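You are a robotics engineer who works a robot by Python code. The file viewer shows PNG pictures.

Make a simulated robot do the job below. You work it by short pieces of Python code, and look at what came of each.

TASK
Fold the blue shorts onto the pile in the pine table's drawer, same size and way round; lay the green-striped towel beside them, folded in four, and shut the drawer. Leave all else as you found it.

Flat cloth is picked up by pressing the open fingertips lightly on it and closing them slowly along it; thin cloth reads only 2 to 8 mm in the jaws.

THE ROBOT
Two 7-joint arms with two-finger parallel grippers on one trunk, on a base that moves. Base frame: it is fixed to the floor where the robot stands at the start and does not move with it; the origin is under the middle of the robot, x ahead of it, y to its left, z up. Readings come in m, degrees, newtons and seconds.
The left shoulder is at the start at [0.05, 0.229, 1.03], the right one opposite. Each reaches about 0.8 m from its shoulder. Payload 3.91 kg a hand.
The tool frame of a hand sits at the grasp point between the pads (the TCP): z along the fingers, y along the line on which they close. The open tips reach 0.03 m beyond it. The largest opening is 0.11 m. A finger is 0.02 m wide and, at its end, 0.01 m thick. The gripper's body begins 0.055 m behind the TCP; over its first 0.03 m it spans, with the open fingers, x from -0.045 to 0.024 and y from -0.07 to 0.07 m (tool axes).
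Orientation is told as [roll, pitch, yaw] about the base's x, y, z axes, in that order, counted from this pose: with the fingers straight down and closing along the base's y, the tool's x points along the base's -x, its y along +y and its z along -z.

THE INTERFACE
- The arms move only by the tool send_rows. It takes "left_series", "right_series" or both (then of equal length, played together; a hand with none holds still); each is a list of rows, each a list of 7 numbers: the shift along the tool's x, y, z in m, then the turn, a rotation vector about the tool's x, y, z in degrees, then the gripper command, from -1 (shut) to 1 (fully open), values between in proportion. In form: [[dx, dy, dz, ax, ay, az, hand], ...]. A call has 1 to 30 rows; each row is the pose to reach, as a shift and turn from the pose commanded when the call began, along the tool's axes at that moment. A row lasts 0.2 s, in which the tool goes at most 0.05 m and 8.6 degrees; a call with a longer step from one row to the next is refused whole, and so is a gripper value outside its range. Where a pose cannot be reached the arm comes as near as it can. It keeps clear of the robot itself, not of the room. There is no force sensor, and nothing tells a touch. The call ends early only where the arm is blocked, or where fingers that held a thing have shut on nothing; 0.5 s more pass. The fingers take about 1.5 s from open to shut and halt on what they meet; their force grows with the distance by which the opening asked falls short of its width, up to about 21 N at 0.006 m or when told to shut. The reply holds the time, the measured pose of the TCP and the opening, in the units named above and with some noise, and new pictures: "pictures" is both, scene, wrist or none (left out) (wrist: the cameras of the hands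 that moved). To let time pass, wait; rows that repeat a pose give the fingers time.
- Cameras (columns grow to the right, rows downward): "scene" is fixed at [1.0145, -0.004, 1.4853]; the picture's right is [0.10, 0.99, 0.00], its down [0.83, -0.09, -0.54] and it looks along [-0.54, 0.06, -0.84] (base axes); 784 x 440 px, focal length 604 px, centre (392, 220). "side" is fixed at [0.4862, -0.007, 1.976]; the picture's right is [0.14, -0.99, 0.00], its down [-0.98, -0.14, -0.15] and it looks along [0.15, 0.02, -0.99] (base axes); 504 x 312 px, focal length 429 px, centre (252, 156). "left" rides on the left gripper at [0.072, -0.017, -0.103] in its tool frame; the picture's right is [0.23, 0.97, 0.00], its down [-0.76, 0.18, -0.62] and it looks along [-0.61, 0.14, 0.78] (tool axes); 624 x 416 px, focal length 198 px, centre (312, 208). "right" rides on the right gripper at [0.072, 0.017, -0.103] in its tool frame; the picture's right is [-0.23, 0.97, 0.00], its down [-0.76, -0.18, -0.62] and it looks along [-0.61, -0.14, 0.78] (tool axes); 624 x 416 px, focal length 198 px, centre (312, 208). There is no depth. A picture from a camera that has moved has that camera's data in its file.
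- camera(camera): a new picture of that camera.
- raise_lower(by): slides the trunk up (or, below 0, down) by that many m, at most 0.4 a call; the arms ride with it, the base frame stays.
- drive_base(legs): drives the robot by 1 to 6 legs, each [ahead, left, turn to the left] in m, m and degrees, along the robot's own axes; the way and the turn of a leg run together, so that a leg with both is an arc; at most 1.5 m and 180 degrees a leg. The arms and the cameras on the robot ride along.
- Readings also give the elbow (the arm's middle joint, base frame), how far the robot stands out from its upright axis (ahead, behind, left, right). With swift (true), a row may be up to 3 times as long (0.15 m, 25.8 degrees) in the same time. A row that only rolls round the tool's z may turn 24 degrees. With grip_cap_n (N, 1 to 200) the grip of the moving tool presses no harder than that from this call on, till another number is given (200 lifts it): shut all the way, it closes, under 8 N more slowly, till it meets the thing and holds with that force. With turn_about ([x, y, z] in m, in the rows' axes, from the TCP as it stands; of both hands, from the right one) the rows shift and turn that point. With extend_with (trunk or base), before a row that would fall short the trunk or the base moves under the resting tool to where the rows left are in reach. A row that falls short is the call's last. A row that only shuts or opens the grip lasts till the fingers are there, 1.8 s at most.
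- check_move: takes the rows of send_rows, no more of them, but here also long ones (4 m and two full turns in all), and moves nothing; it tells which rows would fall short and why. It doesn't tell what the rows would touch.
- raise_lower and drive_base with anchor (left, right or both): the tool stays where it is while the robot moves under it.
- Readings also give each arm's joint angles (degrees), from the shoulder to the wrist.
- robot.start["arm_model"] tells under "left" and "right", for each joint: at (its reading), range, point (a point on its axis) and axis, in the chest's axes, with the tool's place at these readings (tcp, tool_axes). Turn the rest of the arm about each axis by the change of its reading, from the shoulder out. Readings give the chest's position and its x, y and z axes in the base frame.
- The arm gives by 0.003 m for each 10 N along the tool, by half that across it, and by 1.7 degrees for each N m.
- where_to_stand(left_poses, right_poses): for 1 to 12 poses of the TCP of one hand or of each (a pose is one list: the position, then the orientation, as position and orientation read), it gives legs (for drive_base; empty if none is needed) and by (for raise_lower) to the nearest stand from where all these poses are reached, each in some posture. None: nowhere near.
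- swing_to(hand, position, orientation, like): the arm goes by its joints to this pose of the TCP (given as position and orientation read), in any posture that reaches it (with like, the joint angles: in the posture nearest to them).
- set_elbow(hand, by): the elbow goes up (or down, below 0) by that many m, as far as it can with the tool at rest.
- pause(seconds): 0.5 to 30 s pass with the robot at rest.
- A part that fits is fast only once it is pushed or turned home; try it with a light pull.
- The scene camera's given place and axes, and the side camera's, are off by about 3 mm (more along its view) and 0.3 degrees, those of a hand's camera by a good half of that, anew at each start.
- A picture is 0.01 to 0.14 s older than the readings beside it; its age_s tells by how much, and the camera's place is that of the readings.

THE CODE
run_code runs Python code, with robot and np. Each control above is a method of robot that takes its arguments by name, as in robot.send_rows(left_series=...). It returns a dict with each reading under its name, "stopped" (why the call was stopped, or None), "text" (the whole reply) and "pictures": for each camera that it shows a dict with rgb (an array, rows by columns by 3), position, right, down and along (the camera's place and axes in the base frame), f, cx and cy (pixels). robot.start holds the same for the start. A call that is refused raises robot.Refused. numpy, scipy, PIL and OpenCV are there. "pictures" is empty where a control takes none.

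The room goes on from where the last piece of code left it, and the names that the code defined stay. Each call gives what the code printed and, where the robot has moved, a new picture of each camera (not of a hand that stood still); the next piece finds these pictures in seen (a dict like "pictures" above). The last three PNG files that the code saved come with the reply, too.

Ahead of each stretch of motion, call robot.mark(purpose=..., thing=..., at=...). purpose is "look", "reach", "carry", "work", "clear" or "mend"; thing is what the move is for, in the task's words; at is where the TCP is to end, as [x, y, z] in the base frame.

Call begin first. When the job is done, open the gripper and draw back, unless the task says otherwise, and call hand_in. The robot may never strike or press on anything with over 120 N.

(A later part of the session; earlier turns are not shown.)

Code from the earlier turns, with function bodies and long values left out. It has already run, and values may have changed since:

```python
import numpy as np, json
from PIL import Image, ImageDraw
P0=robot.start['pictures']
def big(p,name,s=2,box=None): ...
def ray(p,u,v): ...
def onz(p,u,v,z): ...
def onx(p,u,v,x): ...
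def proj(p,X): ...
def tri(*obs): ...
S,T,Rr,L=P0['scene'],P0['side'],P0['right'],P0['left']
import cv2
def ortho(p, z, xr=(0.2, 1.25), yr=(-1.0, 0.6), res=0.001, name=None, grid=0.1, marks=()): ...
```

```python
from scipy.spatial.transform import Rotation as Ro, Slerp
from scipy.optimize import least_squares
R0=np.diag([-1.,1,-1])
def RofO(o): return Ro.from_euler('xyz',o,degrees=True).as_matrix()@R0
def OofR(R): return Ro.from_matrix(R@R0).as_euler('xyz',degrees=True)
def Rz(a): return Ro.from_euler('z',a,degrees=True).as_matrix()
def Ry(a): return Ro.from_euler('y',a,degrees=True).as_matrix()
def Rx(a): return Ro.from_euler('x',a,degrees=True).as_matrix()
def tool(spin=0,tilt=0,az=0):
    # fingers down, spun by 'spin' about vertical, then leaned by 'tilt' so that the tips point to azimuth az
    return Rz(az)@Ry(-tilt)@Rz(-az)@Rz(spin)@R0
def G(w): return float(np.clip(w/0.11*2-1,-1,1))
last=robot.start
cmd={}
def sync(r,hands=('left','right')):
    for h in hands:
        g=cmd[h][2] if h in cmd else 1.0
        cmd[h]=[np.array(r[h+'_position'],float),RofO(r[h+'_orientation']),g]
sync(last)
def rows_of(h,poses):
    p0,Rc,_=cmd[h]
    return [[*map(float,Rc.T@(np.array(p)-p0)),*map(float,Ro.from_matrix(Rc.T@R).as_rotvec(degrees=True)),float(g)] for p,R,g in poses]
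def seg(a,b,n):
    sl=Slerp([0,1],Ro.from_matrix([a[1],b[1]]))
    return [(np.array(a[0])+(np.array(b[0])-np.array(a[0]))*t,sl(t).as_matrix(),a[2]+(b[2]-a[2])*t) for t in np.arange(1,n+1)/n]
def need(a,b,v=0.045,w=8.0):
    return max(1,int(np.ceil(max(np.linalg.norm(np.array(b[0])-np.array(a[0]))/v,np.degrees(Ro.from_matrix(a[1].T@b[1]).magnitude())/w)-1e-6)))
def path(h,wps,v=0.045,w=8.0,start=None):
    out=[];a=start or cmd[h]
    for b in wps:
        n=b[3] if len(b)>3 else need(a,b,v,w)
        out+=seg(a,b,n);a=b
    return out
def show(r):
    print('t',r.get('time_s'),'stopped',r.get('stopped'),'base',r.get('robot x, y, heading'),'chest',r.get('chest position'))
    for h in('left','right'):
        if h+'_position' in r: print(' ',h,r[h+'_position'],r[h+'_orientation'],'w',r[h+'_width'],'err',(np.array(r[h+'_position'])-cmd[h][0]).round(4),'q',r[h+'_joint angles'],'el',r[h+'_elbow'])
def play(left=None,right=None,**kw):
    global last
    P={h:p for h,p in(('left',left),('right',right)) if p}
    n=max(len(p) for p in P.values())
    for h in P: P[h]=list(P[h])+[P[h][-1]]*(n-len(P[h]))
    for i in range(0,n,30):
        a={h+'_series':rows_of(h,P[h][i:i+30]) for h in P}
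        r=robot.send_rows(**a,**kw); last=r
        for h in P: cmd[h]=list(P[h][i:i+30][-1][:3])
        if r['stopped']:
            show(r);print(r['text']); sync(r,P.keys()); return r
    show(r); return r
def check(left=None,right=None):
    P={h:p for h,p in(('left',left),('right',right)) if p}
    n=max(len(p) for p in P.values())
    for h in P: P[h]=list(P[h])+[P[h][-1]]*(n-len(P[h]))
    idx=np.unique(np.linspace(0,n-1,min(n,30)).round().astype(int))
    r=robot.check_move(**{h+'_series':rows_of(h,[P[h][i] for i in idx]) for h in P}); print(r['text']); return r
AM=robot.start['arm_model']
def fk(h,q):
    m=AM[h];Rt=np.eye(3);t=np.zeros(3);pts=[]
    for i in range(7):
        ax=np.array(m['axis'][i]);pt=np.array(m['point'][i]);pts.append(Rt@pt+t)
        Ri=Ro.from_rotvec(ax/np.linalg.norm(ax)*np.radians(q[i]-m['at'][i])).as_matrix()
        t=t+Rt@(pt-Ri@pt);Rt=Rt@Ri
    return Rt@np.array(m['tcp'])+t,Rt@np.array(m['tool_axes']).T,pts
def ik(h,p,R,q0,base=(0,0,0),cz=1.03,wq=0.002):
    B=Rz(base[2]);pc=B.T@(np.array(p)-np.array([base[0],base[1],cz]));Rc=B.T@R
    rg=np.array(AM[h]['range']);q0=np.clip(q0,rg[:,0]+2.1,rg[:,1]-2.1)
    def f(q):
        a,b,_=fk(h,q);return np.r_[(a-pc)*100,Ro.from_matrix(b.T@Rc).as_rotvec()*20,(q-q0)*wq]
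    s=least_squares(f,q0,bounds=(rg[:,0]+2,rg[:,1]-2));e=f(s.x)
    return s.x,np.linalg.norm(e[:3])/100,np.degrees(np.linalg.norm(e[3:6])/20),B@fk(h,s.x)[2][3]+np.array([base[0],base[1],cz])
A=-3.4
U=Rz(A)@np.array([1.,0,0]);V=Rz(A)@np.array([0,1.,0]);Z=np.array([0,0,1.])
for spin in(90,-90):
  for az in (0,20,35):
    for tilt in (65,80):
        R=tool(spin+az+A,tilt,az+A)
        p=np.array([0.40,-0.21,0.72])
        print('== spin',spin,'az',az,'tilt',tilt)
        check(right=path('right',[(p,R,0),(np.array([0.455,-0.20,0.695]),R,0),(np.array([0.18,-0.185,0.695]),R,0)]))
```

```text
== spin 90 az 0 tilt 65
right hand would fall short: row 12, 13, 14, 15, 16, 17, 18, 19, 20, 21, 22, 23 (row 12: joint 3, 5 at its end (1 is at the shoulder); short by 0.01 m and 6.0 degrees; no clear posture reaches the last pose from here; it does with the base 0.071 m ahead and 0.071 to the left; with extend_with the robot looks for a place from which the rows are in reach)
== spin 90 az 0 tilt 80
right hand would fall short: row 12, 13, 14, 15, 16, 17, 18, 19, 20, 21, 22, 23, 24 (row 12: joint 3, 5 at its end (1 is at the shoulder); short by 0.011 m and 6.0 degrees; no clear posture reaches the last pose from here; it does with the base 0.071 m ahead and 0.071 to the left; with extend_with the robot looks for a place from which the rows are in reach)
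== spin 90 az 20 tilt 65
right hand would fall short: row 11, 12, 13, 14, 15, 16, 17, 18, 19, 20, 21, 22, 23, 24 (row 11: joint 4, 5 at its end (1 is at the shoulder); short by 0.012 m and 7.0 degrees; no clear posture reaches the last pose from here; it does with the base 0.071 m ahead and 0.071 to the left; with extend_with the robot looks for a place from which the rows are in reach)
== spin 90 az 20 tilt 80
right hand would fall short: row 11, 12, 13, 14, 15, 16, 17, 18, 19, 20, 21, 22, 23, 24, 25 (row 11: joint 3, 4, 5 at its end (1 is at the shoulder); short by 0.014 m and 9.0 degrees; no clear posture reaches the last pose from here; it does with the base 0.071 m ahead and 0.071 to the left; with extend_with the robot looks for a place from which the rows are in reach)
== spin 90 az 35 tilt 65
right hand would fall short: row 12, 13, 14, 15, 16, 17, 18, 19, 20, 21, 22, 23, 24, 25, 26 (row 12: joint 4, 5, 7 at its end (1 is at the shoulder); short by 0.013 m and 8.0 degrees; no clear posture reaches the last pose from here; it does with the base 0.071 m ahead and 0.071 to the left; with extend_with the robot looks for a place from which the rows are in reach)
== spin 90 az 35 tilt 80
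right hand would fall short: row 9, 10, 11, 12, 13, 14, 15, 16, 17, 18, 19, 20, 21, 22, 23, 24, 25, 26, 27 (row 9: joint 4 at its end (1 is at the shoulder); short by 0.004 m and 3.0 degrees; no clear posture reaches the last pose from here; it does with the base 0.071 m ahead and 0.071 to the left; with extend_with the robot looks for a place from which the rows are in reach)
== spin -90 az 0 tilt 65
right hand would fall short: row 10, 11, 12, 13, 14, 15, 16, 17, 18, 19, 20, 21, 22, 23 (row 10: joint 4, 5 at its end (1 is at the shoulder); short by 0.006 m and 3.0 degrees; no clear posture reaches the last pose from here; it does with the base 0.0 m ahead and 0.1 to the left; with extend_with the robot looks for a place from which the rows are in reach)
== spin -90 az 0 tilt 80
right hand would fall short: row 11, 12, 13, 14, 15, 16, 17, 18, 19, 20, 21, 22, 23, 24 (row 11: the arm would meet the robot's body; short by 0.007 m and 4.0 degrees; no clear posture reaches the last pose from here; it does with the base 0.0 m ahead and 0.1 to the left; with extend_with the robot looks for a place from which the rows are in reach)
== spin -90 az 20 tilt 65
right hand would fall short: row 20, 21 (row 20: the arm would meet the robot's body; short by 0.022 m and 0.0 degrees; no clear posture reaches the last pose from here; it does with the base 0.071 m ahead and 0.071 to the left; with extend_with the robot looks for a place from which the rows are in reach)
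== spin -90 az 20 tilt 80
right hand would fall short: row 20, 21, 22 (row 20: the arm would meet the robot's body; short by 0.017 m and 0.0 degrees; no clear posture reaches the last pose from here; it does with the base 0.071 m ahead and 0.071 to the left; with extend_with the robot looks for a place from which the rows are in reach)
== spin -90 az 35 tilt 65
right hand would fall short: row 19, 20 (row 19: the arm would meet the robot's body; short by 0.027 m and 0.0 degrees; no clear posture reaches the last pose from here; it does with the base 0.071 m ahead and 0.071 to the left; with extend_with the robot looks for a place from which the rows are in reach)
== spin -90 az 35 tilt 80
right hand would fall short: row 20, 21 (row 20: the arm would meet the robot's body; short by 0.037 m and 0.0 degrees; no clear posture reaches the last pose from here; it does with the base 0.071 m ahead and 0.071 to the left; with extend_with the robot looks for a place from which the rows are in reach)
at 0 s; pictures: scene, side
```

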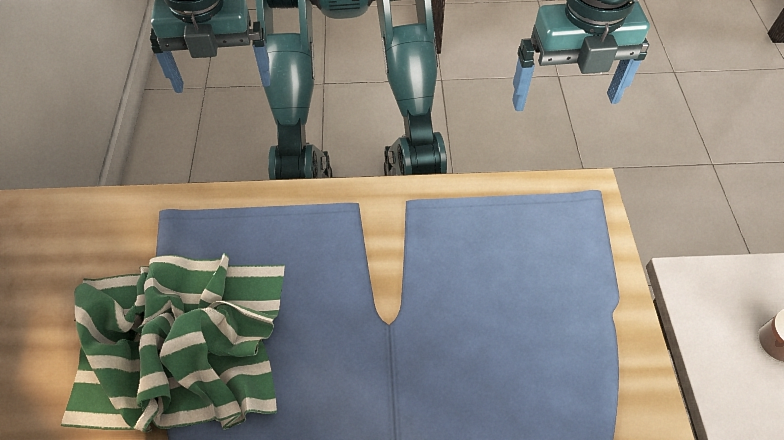

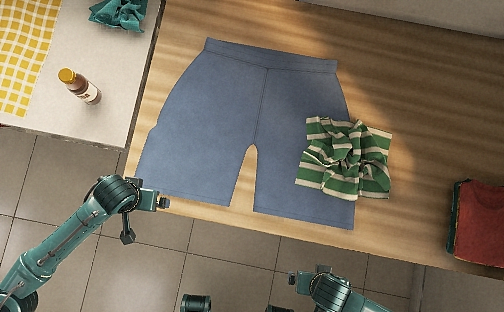

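```python
import itertools
def hand_pts(h,p,R,g):
    w=(g+1)/2*0.11;pts=[]
    for s in(-1,1):
        for x in(-.01,.01):
            pts+=[(x,s*w/2,.03),(x,s*(w/2+.01),.03),(x,s*(w/2+.018),0),(x,s*(w/2+.018),-.03)]
    for x in(-.045,.024):
        for y in np.linspace(-.07,.07,5):
            for z in(-.055,-.085,-.12): pts.append((x,y,z))
    cy=-.017 if h=='left' else .017
    for d in itertools.product((-.02,.02),repeat=3): pts.append((.072+d[0],cy+d[1],-.103+d[2]))
    return np.array(p)+np.array(pts)@R.T
E0=np.array([0.4685,0,0])   # table front edge at y=0
def uv(p): q=np.array(p)-E0; return np.stack([q@U,q@V,np.array(p)[...,2]],-1)
def W(u,v,z): return E0+U*u+V*v+Z*z
def boxd(P,lo,hi):
    d=np.maximum(np.array(lo)-P,P-np.array(hi)); return np.where((d>0).any(-1),np.linalg.norm(np.maximum(d,0),axis=-1),d.max(-1))
def clr(h,poses): return np.array([boxd(uv(hand_pts(h,*q[:3])),(0,-.75,.738),(.7,.385,.765)).min() for q in poses]).round(3)
RH=tool(-90+20+A,80,20+A)
pp=path('right',[(np.array([0.385,-0.215,0.715]),RH,G(0.06))],w=8.3)
print(len(pp),clr('right',pp)); check(right=pp)
if clr('right',pp).min()>0.02:
    robot.mark(purpose='reach',thing="the pine table's drawer",at=[0.385,-0.215,0.715])
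    r=play(right=pp)
```

```text
13 [0.112 0.098 0.087 0.078 0.07  0.066 0.06  0.051 0.043 0.036 0.033 0.032 0.033]
every row is in reach
t 5.5 stopped None base [0.0012, -0.0011, 0.1] chest [-0.0, -0.0, 1.0299]
  left [0.5068, 0.2579, 0.955] [-0.3, 0.0, -0.3] w 0.11 err [ 0.      0.     -0.0001] q [109.6, 45.8, -98.0, 86.4, 103.4, -96.7, 40.2] el [0.268, 0.437, 1.1049]
  right [0.3847, -0.2145, 0.7148] [80.0, -0.1, -73.4] w 0.0603 err [-0.0003  0.0005 -0.0002] q [-31.9, 18.3, -2.5, 123.4, -140.3, 10.6, -116.2] el [-0.0891, -0.3251, 0.769]
at 6 s; pictures: scene, right, side
```

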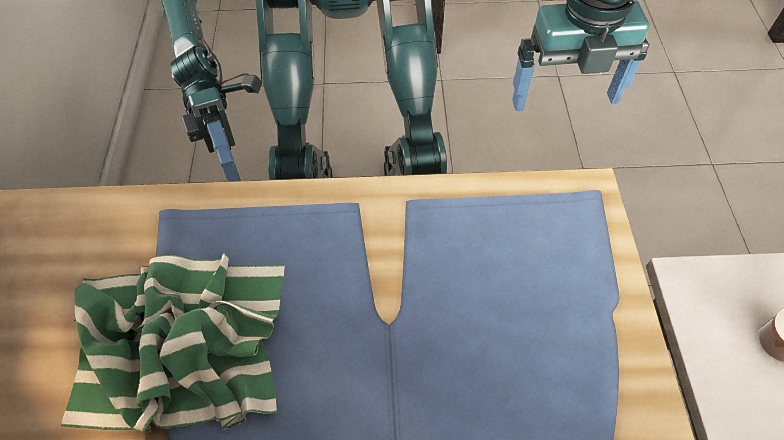

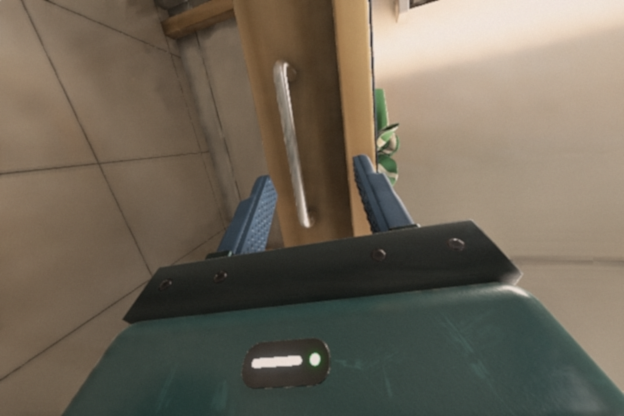

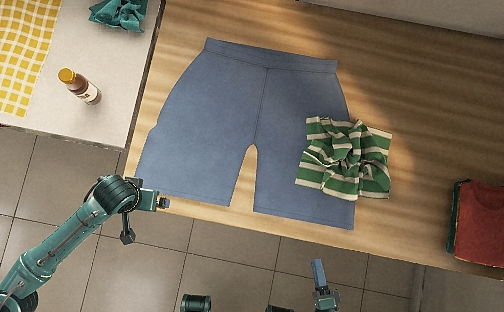

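```python
R1=seen['right']; big(R1,'a.png',5,(220,30,420,260))
print({k:v for k,v in R1.items() if k!='rgb'})
a=tri((R1,280,66),(Rr,230+800/6,130+190/6)); b=tri((R1,304,223),(Rr,230+285/6,130+275/6)); print(a,b,uv(a[0]),uv(b[0]))
def onu(p,px,py,u0):
    o,d=ray(p,px,py); return o+d*((u0-(o-E0)@U)/(d@U))
for px,py in[(371,50),(374,120),(335,40),(343,130),(350,200)]: print('edge',uv(onu(R1,px,py,0)))
for u0 in(.02,.03,.04,.05):
  print(u0,[uv(onu(R1,px,py,u0)) for px,py in[(236,10),(262,140),(284,245),(289,72),(311,218)]])
```

```text
{'position': array([ 0.2702, -0.173 ,  0.7488]), 'right': array([ 0.2258, -0.1681,  0.9596]), 'down': array([-0.4   , -0.9141, -0.066 ]), 'along': array([ 0.8883, -0.3689, -0.2736]), 'f': 197.6, 'cx': 312.0, 'cy': 208.0, 'age_s': 0.04}
(array([ 0.481 , -0.1095,  0.6779]), [0.005, 0.005]) (array([ 0.4711, -0.2695,  0.6742]), [0.005, 0.005]) [ 0.019  -0.1086  0.6779] [ 0.0186 -0.2689  0.6742]
edge [ 0.     -0.1266  0.7586]
edge [-0.     -0.1757  0.7582]
edge [ 0.     -0.1139  0.7326]
edge [-0.     -0.1793  0.732 ]
edge [-0.     -0.2441  0.732 ]
0.02 [array([ 0.02  , -0.0628,  0.6459]), array([ 0.02  , -0.1747,  0.6429]), array([ 0.02  , -0.3046,  0.6407]), array([ 0.02  , -0.1201,  0.6857]), array([ 0.02 , -0.269,  0.683])]
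0.03 [array([ 0.03  , -0.0569,  0.641 ]), array([ 0.03  , -0.1742,  0.6378]), array([ 0.03  , -0.3104,  0.6355]), array([ 0.03  , -0.117 ,  0.6827]), array([ 0.03  , -0.273 ,  0.6799])]
0.04 [array([ 0.04 , -0.051,  0.636]), array([ 0.04  , -0.1737,  0.6326]), array([ 0.04  , -0.3162,  0.6303]), array([ 0.04  , -0.1139,  0.6796]), array([ 0.04  , -0.2771,  0.6767])]
0.05 [array([ 0.05  , -0.0452,  0.6311]), array([ 0.05  , -0.1732,  0.6275]), array([ 0.05  , -0.322 ,  0.6251]), array([ 0.05  , -0.1108,  0.6766]), array([ 0.05  , -0.2812,  0.6735])]
at 6 s; pictures: a.png
```

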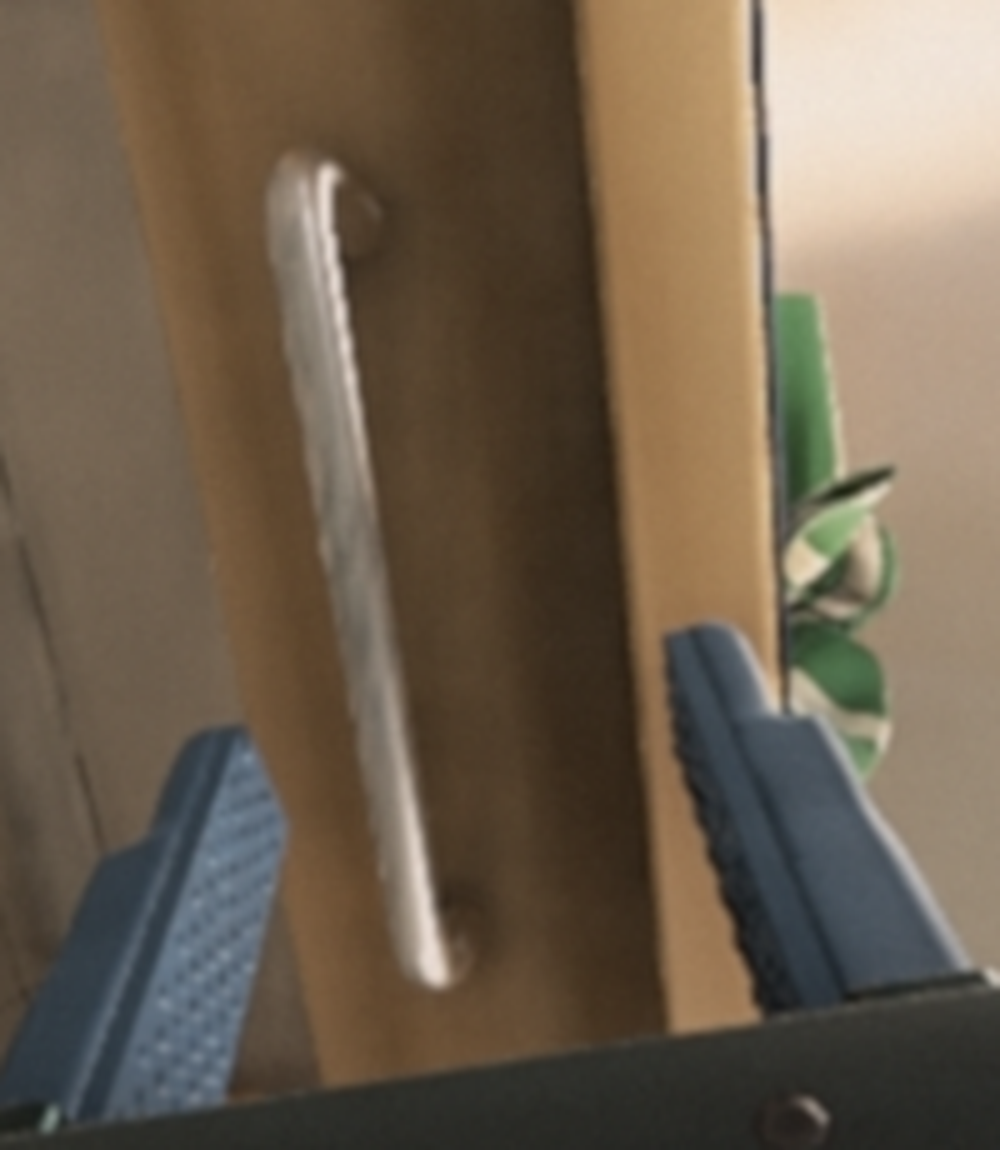

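```python
def line_uz(obs):
    Am=[];bm=[]
    for p,px,py in obs:
        o,d=ray(p,px,py); o2=np.array([(o-E0)@U,o[2]]); d2=np.array([d@U,d[2]]); n=np.array([-d2[1],d2[0]]);n/=np.linalg.norm(n)
        Am.append(n);bm.append(n@o2)
    return np.linalg.lstsq(np.array(Am),np.array(bm),rcond=None)[0]
print('bar',line_uz([(R1,220+352/5,30+560/5),(Rr,230+540/6,130+232/6)]))
print('top edge',line_uz([(R1,220+765/5,30+400/5),(Rr,230+540/6,130+362/6)]))
print('top edge S/T',line_uz([(S,150,184.7),(T,900/3,724/3)]))
print('lower edge',line_uz([(R1,220+612/5,30+400/5),(Rr,230+540/6,130+307/6)]))
print('front bottom',line_uz([(R1,220+208/5,30+560/5),(Rr,230+900/6,130+207/6)]))
for u0 in (0.0,.01,.02): print([uv(onu(R1,220+px/5,30+py/5,u0)) for px,py in[(295,170),(352,560),(425,975)]])
for u0 in (0.0,.01,.02): print([uv(onu(Rr,230+px/6,130+py/6,u0)) for px,py in[(800,190),(540,232),(285,275)]])
```

```text
bar [0.0191 0.6749]
top edge [0.0112 0.7584]
top edge S/T [-0.0076  0.7545]
lower edge [0.0112 0.7322]
front bottom [0.0597 0.6214]
[array([ 0.    , -0.1187,  0.6842]), array([ 0.    , -0.1818,  0.6818]), array([ 0.    , -0.2687,  0.6813])]
[array([ 0.01  , -0.1152,  0.6808]), array([ 0.01  , -0.1817,  0.6782]), array([ 0.01  , -0.2732,  0.6777])]
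[array([ 0.02  , -0.1117,  0.6773]), array([ 0.02  , -0.1815,  0.6746]), array([ 0.02  , -0.2776,  0.6741])]
[array([ 0.    , -0.1106,  0.7115]), array([ 0.    , -0.1812,  0.7117]), array([-0.    , -0.2533,  0.7129])]
[array([ 0.01  , -0.1067,  0.6923]), array([ 0.01  , -0.1819,  0.6925]), array([ 0.01  , -0.2587,  0.6938])]
[array([ 0.02  , -0.1028,  0.6731]), array([ 0.02  , -0.1826,  0.6733]), array([ 0.02  , -0.2641,  0.6747])]
at 6 s; pictures: none, as the robot has not moved
```

```python
HB=W(0.010,-0.205,0.677)
p1=path('right',[(W(-0.035,-0.222,0.683),RH,G(0.045),2),(HB,RH,G(0.045),3)])
print(clr('right',p1)); check(right=p1+[(HB-U*0.2,RH,-1)])
robot.mark(purpose='reach',thing="the pine table's drawer",at=HB.tolist())
r=play(right=p1+[(HB,RH,-1)],pictures='wrist')
big(r['pictures']['right'],'a.png',2)
```

```text
[0.018 0.028 0.02  0.019 0.014]
every row is in reach
t 7.8 stopped None base [0.0012, -0.0011, 0.1] chest [-0.0002, 0.0001, 1.03]
  left [0.5066, 0.2579, 0.9551] [-0.3, 0.0, -0.3] w 0.11 err [-0.0002  0.      0.    ] q [109.6, 45.7, -98.0, 86.4, 103.4, -96.7, 40.2] el [0.268, 0.437, 1.1049]
  right [0.4668, -0.2045, 0.6793] [80.4, 0.5, -73.3] w 0.013 err [0.0005 0.0007 0.0023] q [-14.6, 17.5, -8.6, 106.0, -139.0, 9.1, -116.4] el [-0.0061, -0.3189, 0.738]
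at 8 s; pictures: scene, right, side, a.png
```

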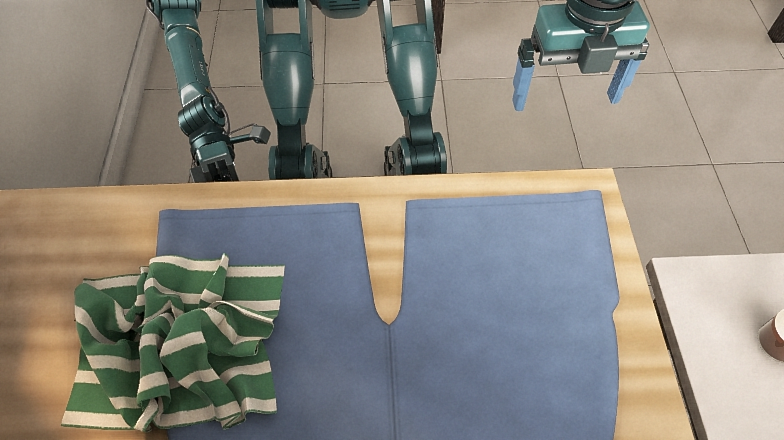

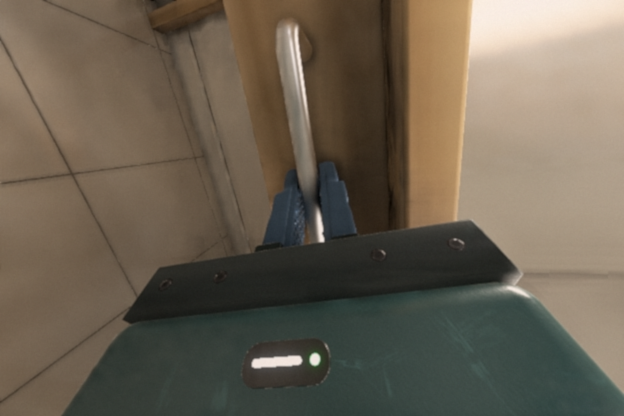

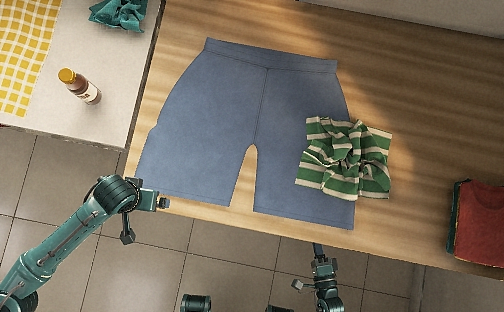

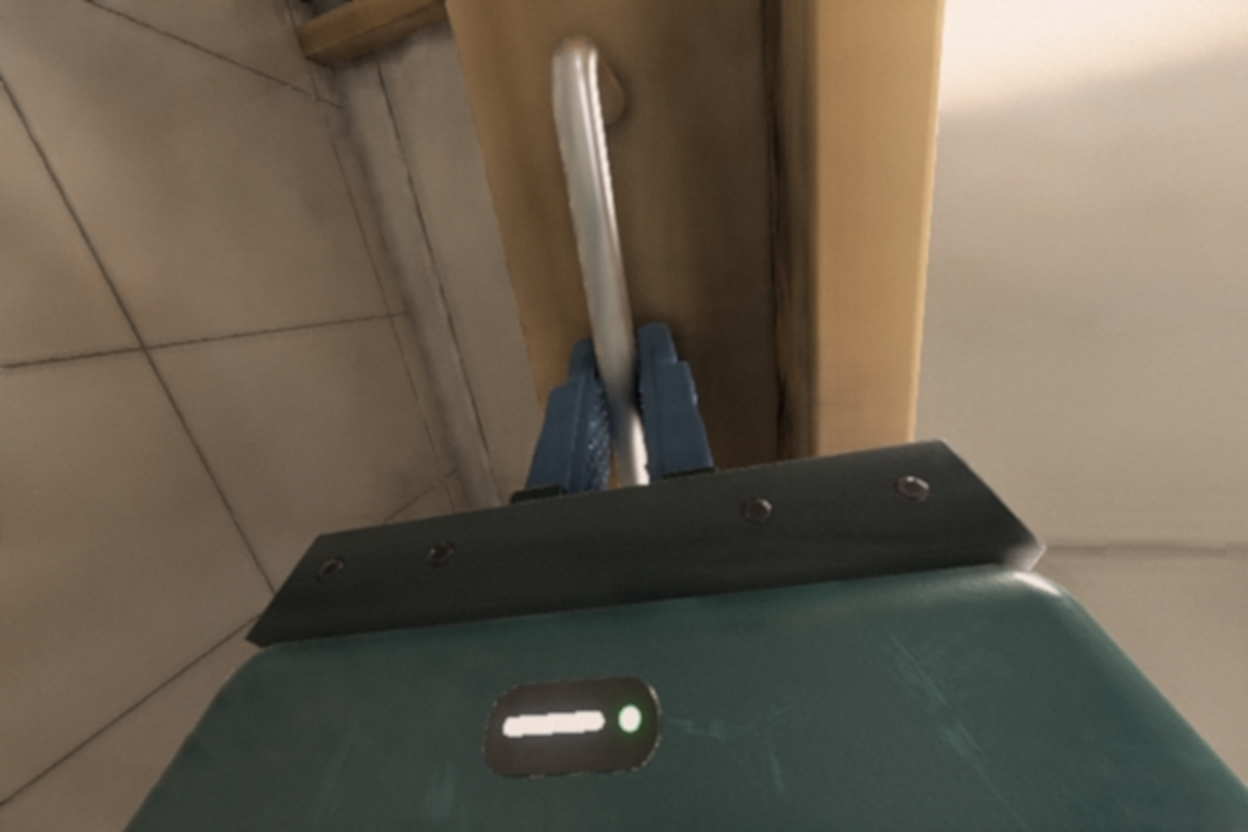

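```python
HB=HB+Z*0.003
p=path('right',[(HB-U*0.01,RH,-1,1),(HB-U*0.03,RH,-1,1),(HB-U*0.20,RH,-1,6)])
robot.mark(purpose='work',thing="the pine table's drawer",at=(HB-U*0.2).tolist())
r=play(right=p)
sd=robot.camera(camera='side')['pictures']['side']; ortho(sd,0.68,xr=(0.15,0.7),yr=(-0.8,0.45),name='a.png')
lf=robot.camera(camera='left')['pictures']['left']; big(lf,'b.png',2)
```

```text
t 9.8 stopped None base [0.0011, -0.0012, 0.1] chest [0.0002, -0.0005, 1.0302]
  left [0.5072, 0.2574, 0.9554] [-0.2, 0.0, -0.3] w 0.11 err [ 0.0004 -0.0005  0.0003] q [109.6, 45.7, -98.0, 86.4, 103.4, -96.7, 40.2] el [0.268, 0.437, 1.1049]
  right [0.2659, -0.1941, 0.6788] [80.1, 0.6, -73.5] w 0.0128 err [-0.0008 -0.0007 -0.0012] q [-52.1, 25.7, -11.6, 124.1, -138.4, -14.6, -122.4] el [-0.1601, -0.3601, 0.8421]
at 10 s; pictures: scene, right, side, a.png, b.png
```

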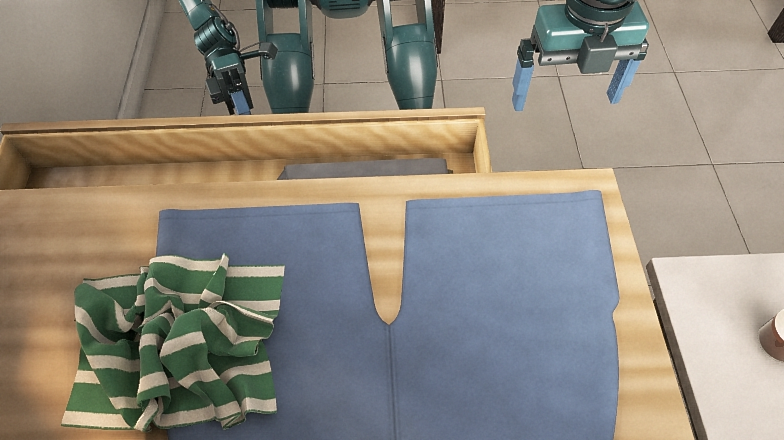

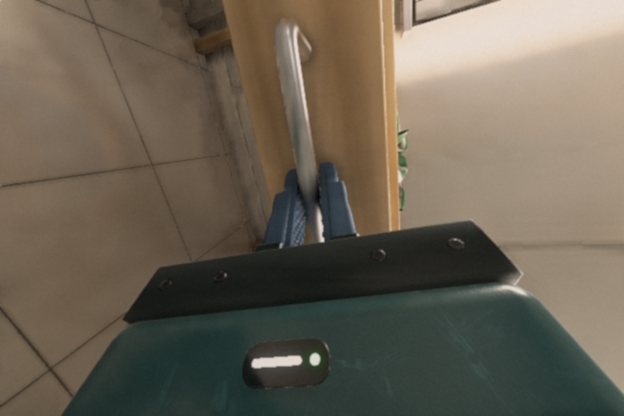

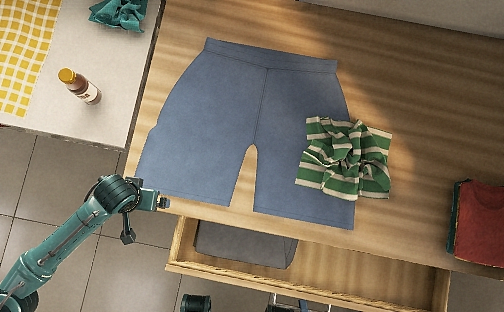

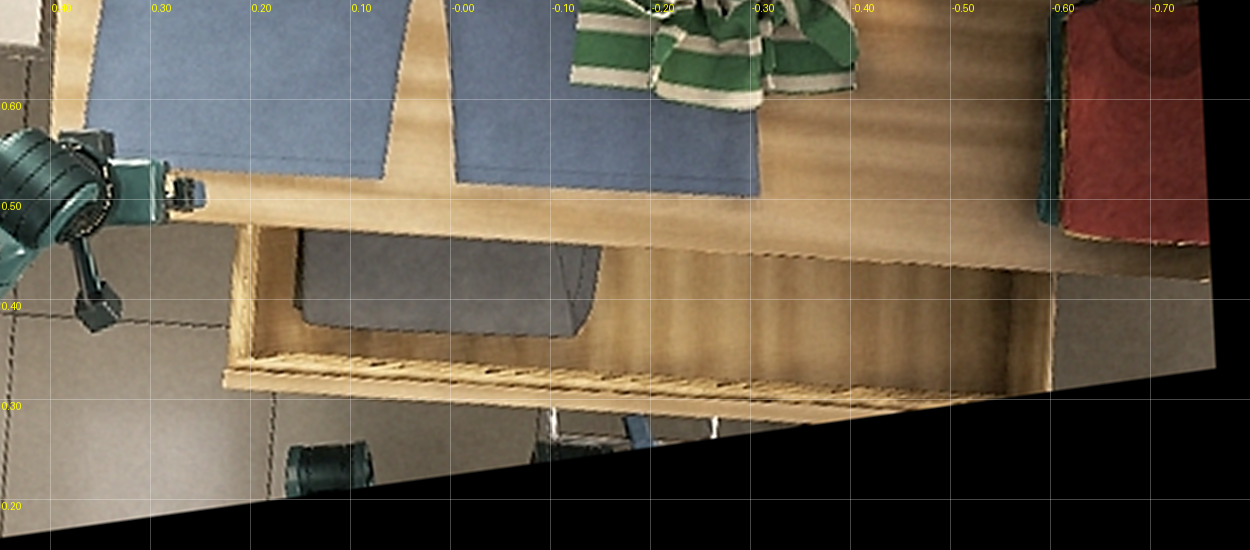

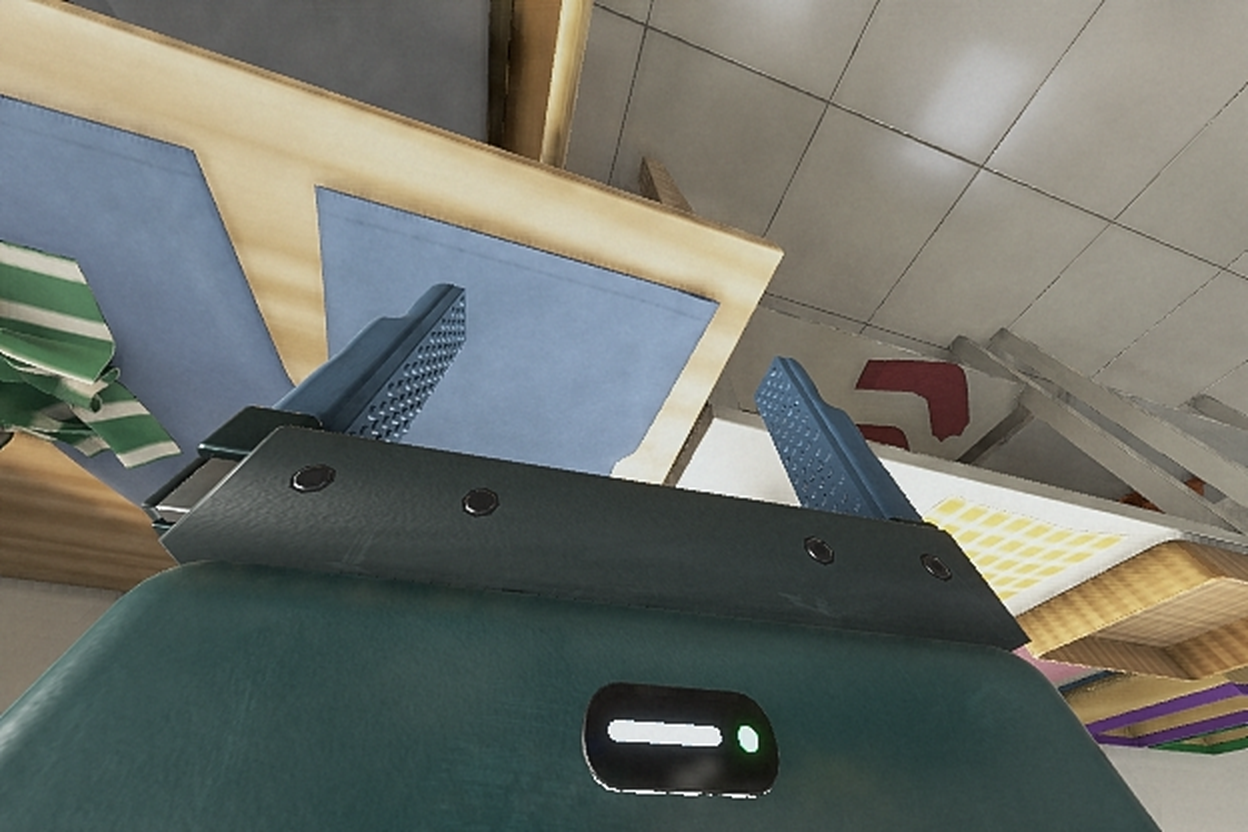

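```python
robot.mark(purpose='work',thing="the pine table's drawer",at=(HB-U*0.35).tolist())
d=Rz(-0.1)@(-U*0.15)
r=robot.drive_base(legs=[[float(d[0]),float(d[1]),0]]); last=r; sync(r); show(r); print(r['text'])
sd=robot.camera(camera='side')['pictures']['side']; ortho(sd,0.67,xr=(0.05,0.6),yr=(-0.65,0.3),res=0.0007,name='a.png')
sc=robot.camera(camera='scene')['pictures']['scene']; ortho(sc,0.67,xr=(0.05,0.6),yr=(-0.65,0.3),res=0.0007,name='b.png')
lf=robot.camera(camera='left')['pictures']['left']; ortho(lf,0.67,xr=(0.05,0.6),yr=(-0.65,0.3),res=0.0007,name='c.png')
```

```text
t 11.3 stopped None base [-0.1469, 0.008, 0.1] chest [-0.1473, 0.0087, 1.0303]
  left [0.3592, 0.2675, 0.9553] [-0.2, 0.0, -0.2] w 0.11 err [0. 0. 0.] q [109.5, 45.8, -98.0, 86.5, 103.4, -96.7, 40.3] el [0.1201, 0.447, 1.1049]
  right [0.1159, -0.1852, 0.6785] [80.0, 0.6, -73.5] w 0.0128 err [0. 0. 0.] q [-52.6, 25.9, -11.5, 124.2, -138.4, -14.9, -122.3] el [-0.3078, -0.3519, 0.8451]
time_s: 11.3
left_position: [0.3592, 0.2675, 0.9553]
left_orientation: [-0.2, 0.0, -0.2]
left_width: 0.11
left_joint angles: [109.5, 45.8, -98.0, 86.5, 103.4, -96.7, 40.3]
left_elbow: [0.1201, 0.447, 1.1049]
right_position: [0.1159, -0.1852, 0.6785]
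right_orientation: [80.0, 0.6, -73.5]
right_width: 0.0128
right_joint angles: [-52.6, 25.9, -11.5, 124.2, -138.4, -14.9, -122.3]
right_elbow: [-0.3078, -0.3519, 0.8451]
trunk travel left (down, up): [-0.25, 0.253]
robot x, y, heading: [-0.1469, 0.008, 0.1]
stands out: [0.56, 0.3, 0.5, 0.43]
chest position: [-0.1473, 0.0087, 1.0303]
chest axes: [[1.0, 0.0011, 0.0001], [-0.0011, 1.0, 0.0008], [-0.0001, -0.0008, 1.0]]
at 11 s; pictures: scene, right, left, side, a.png, b.png, c.png
```

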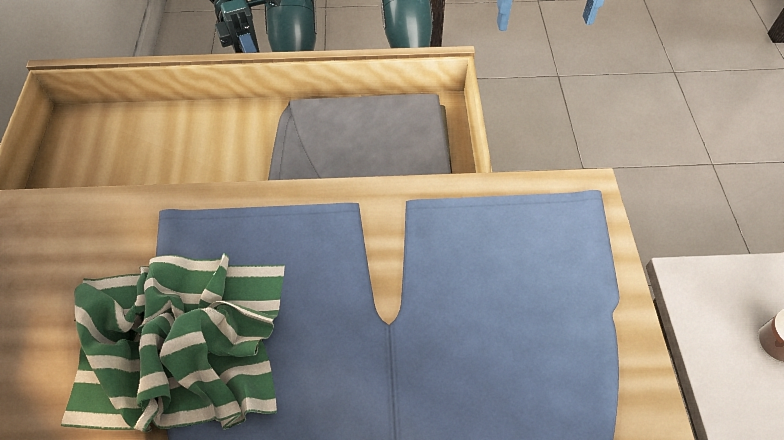

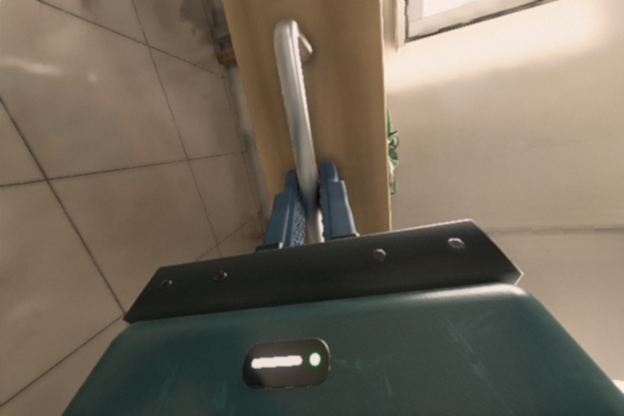

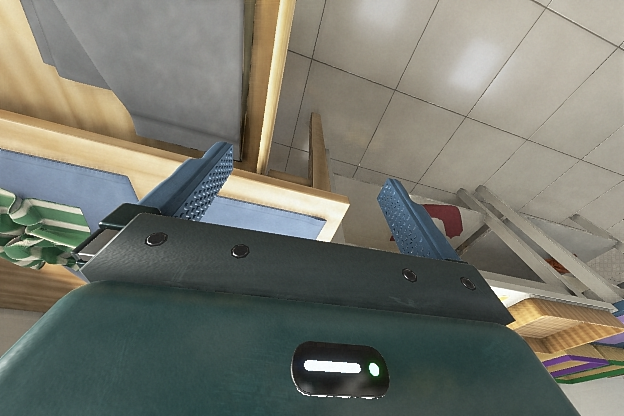

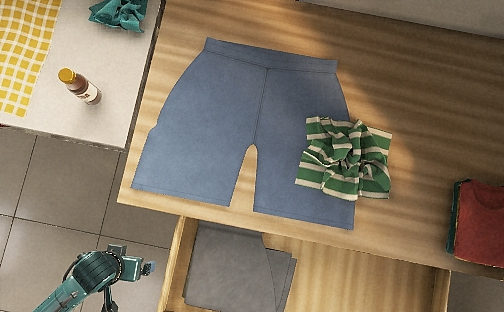

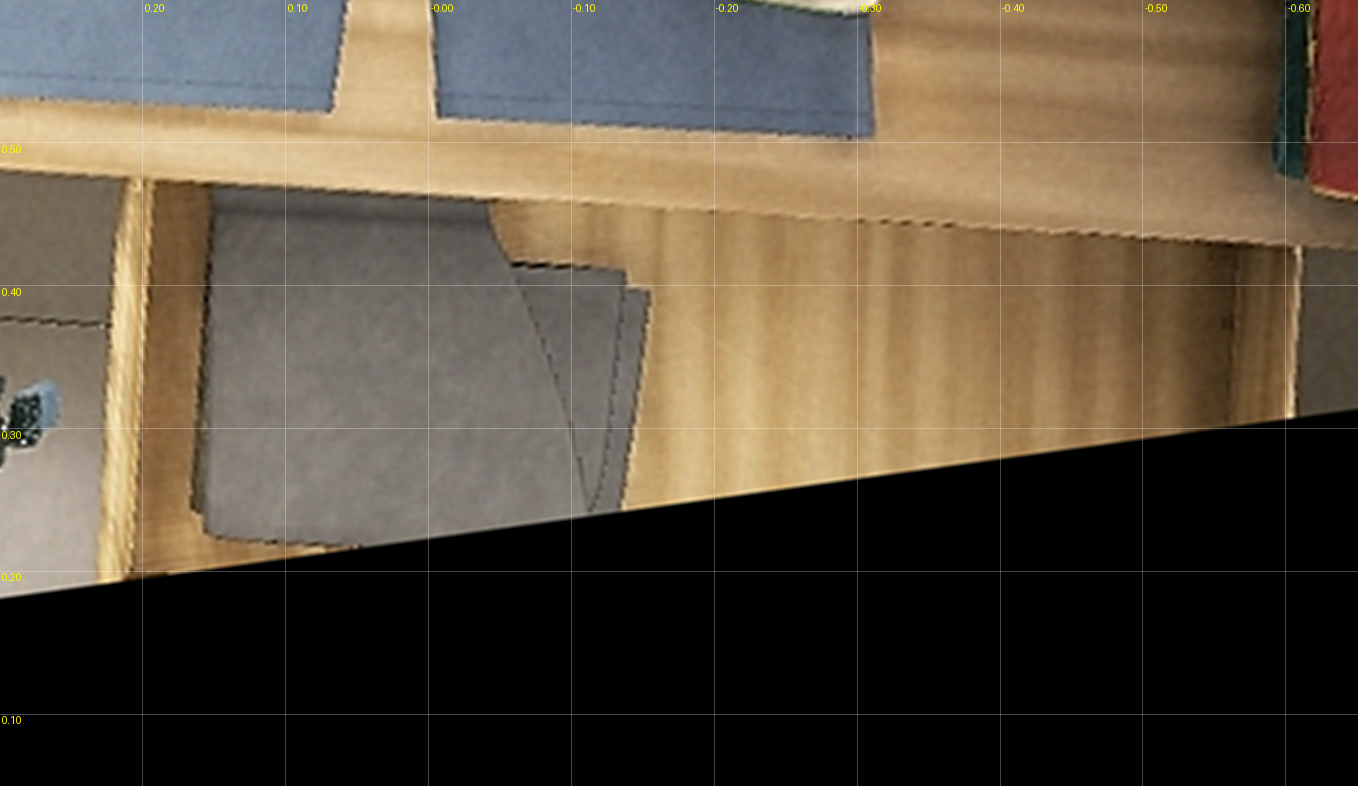

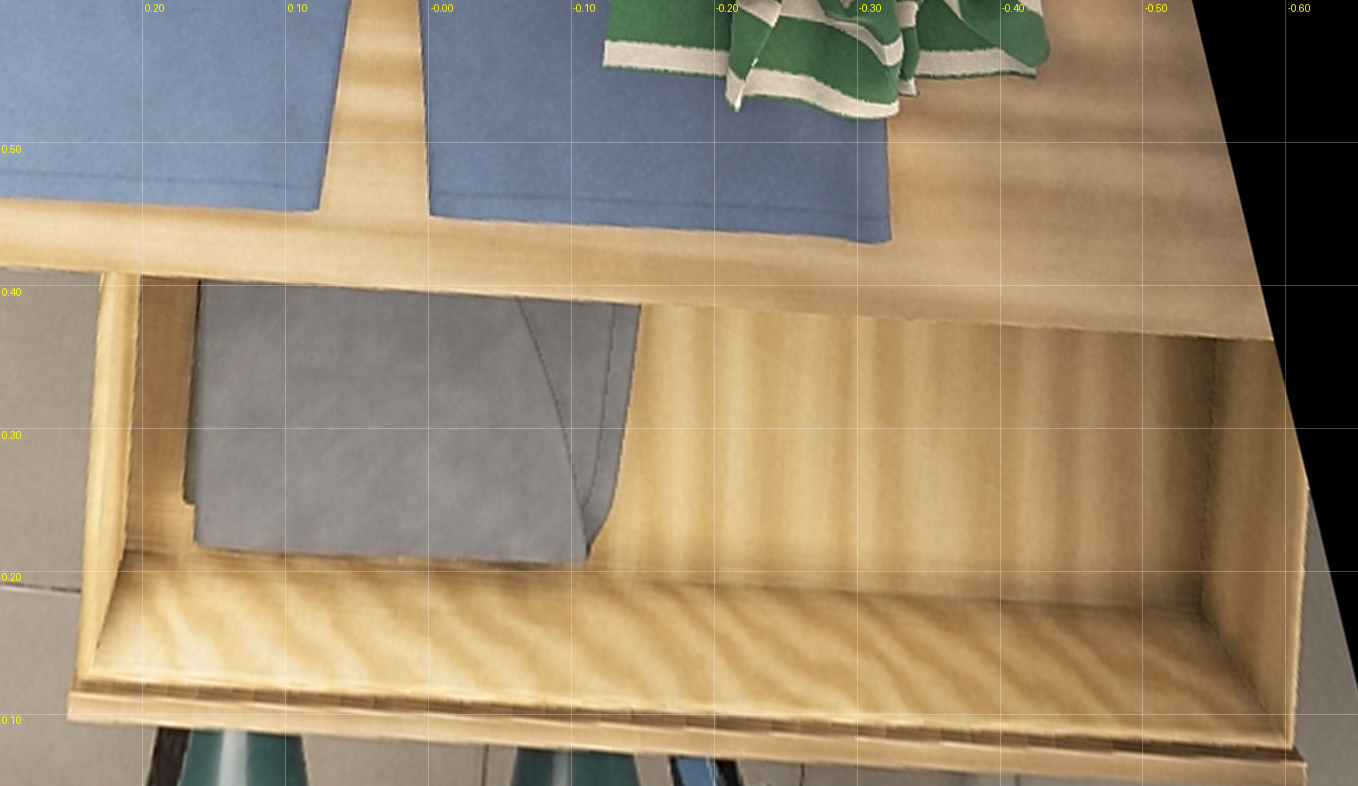

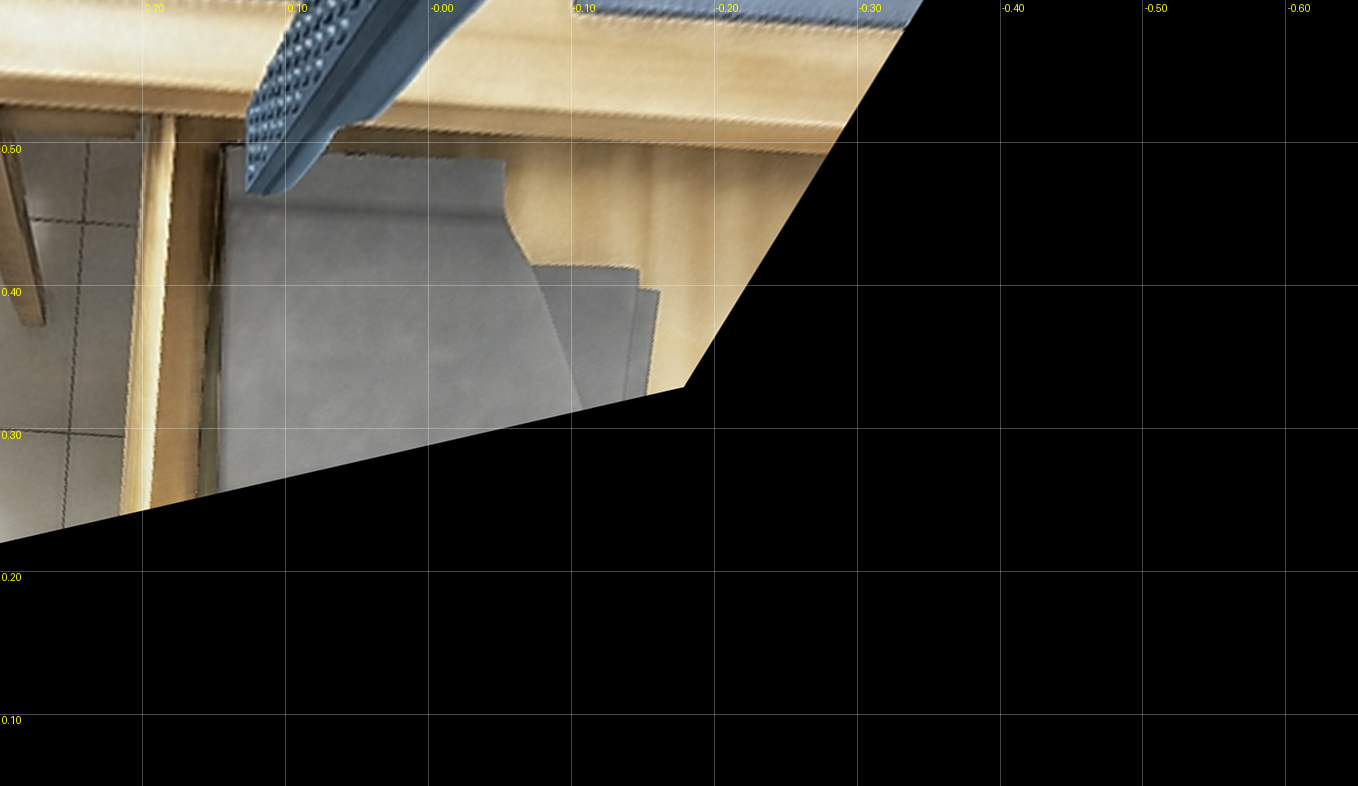

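```python
SD1,SC1,LF1=sd,sc,lf
big(SC1,'a.png',5,(250,35,510,195)); big(SD1,'b.png',8,(150,200,320,312)); big(LF1,'c.png',4,(0,0,320,200))
```

```text
at 11 s; pictures: a.png, b.png, c.png
```

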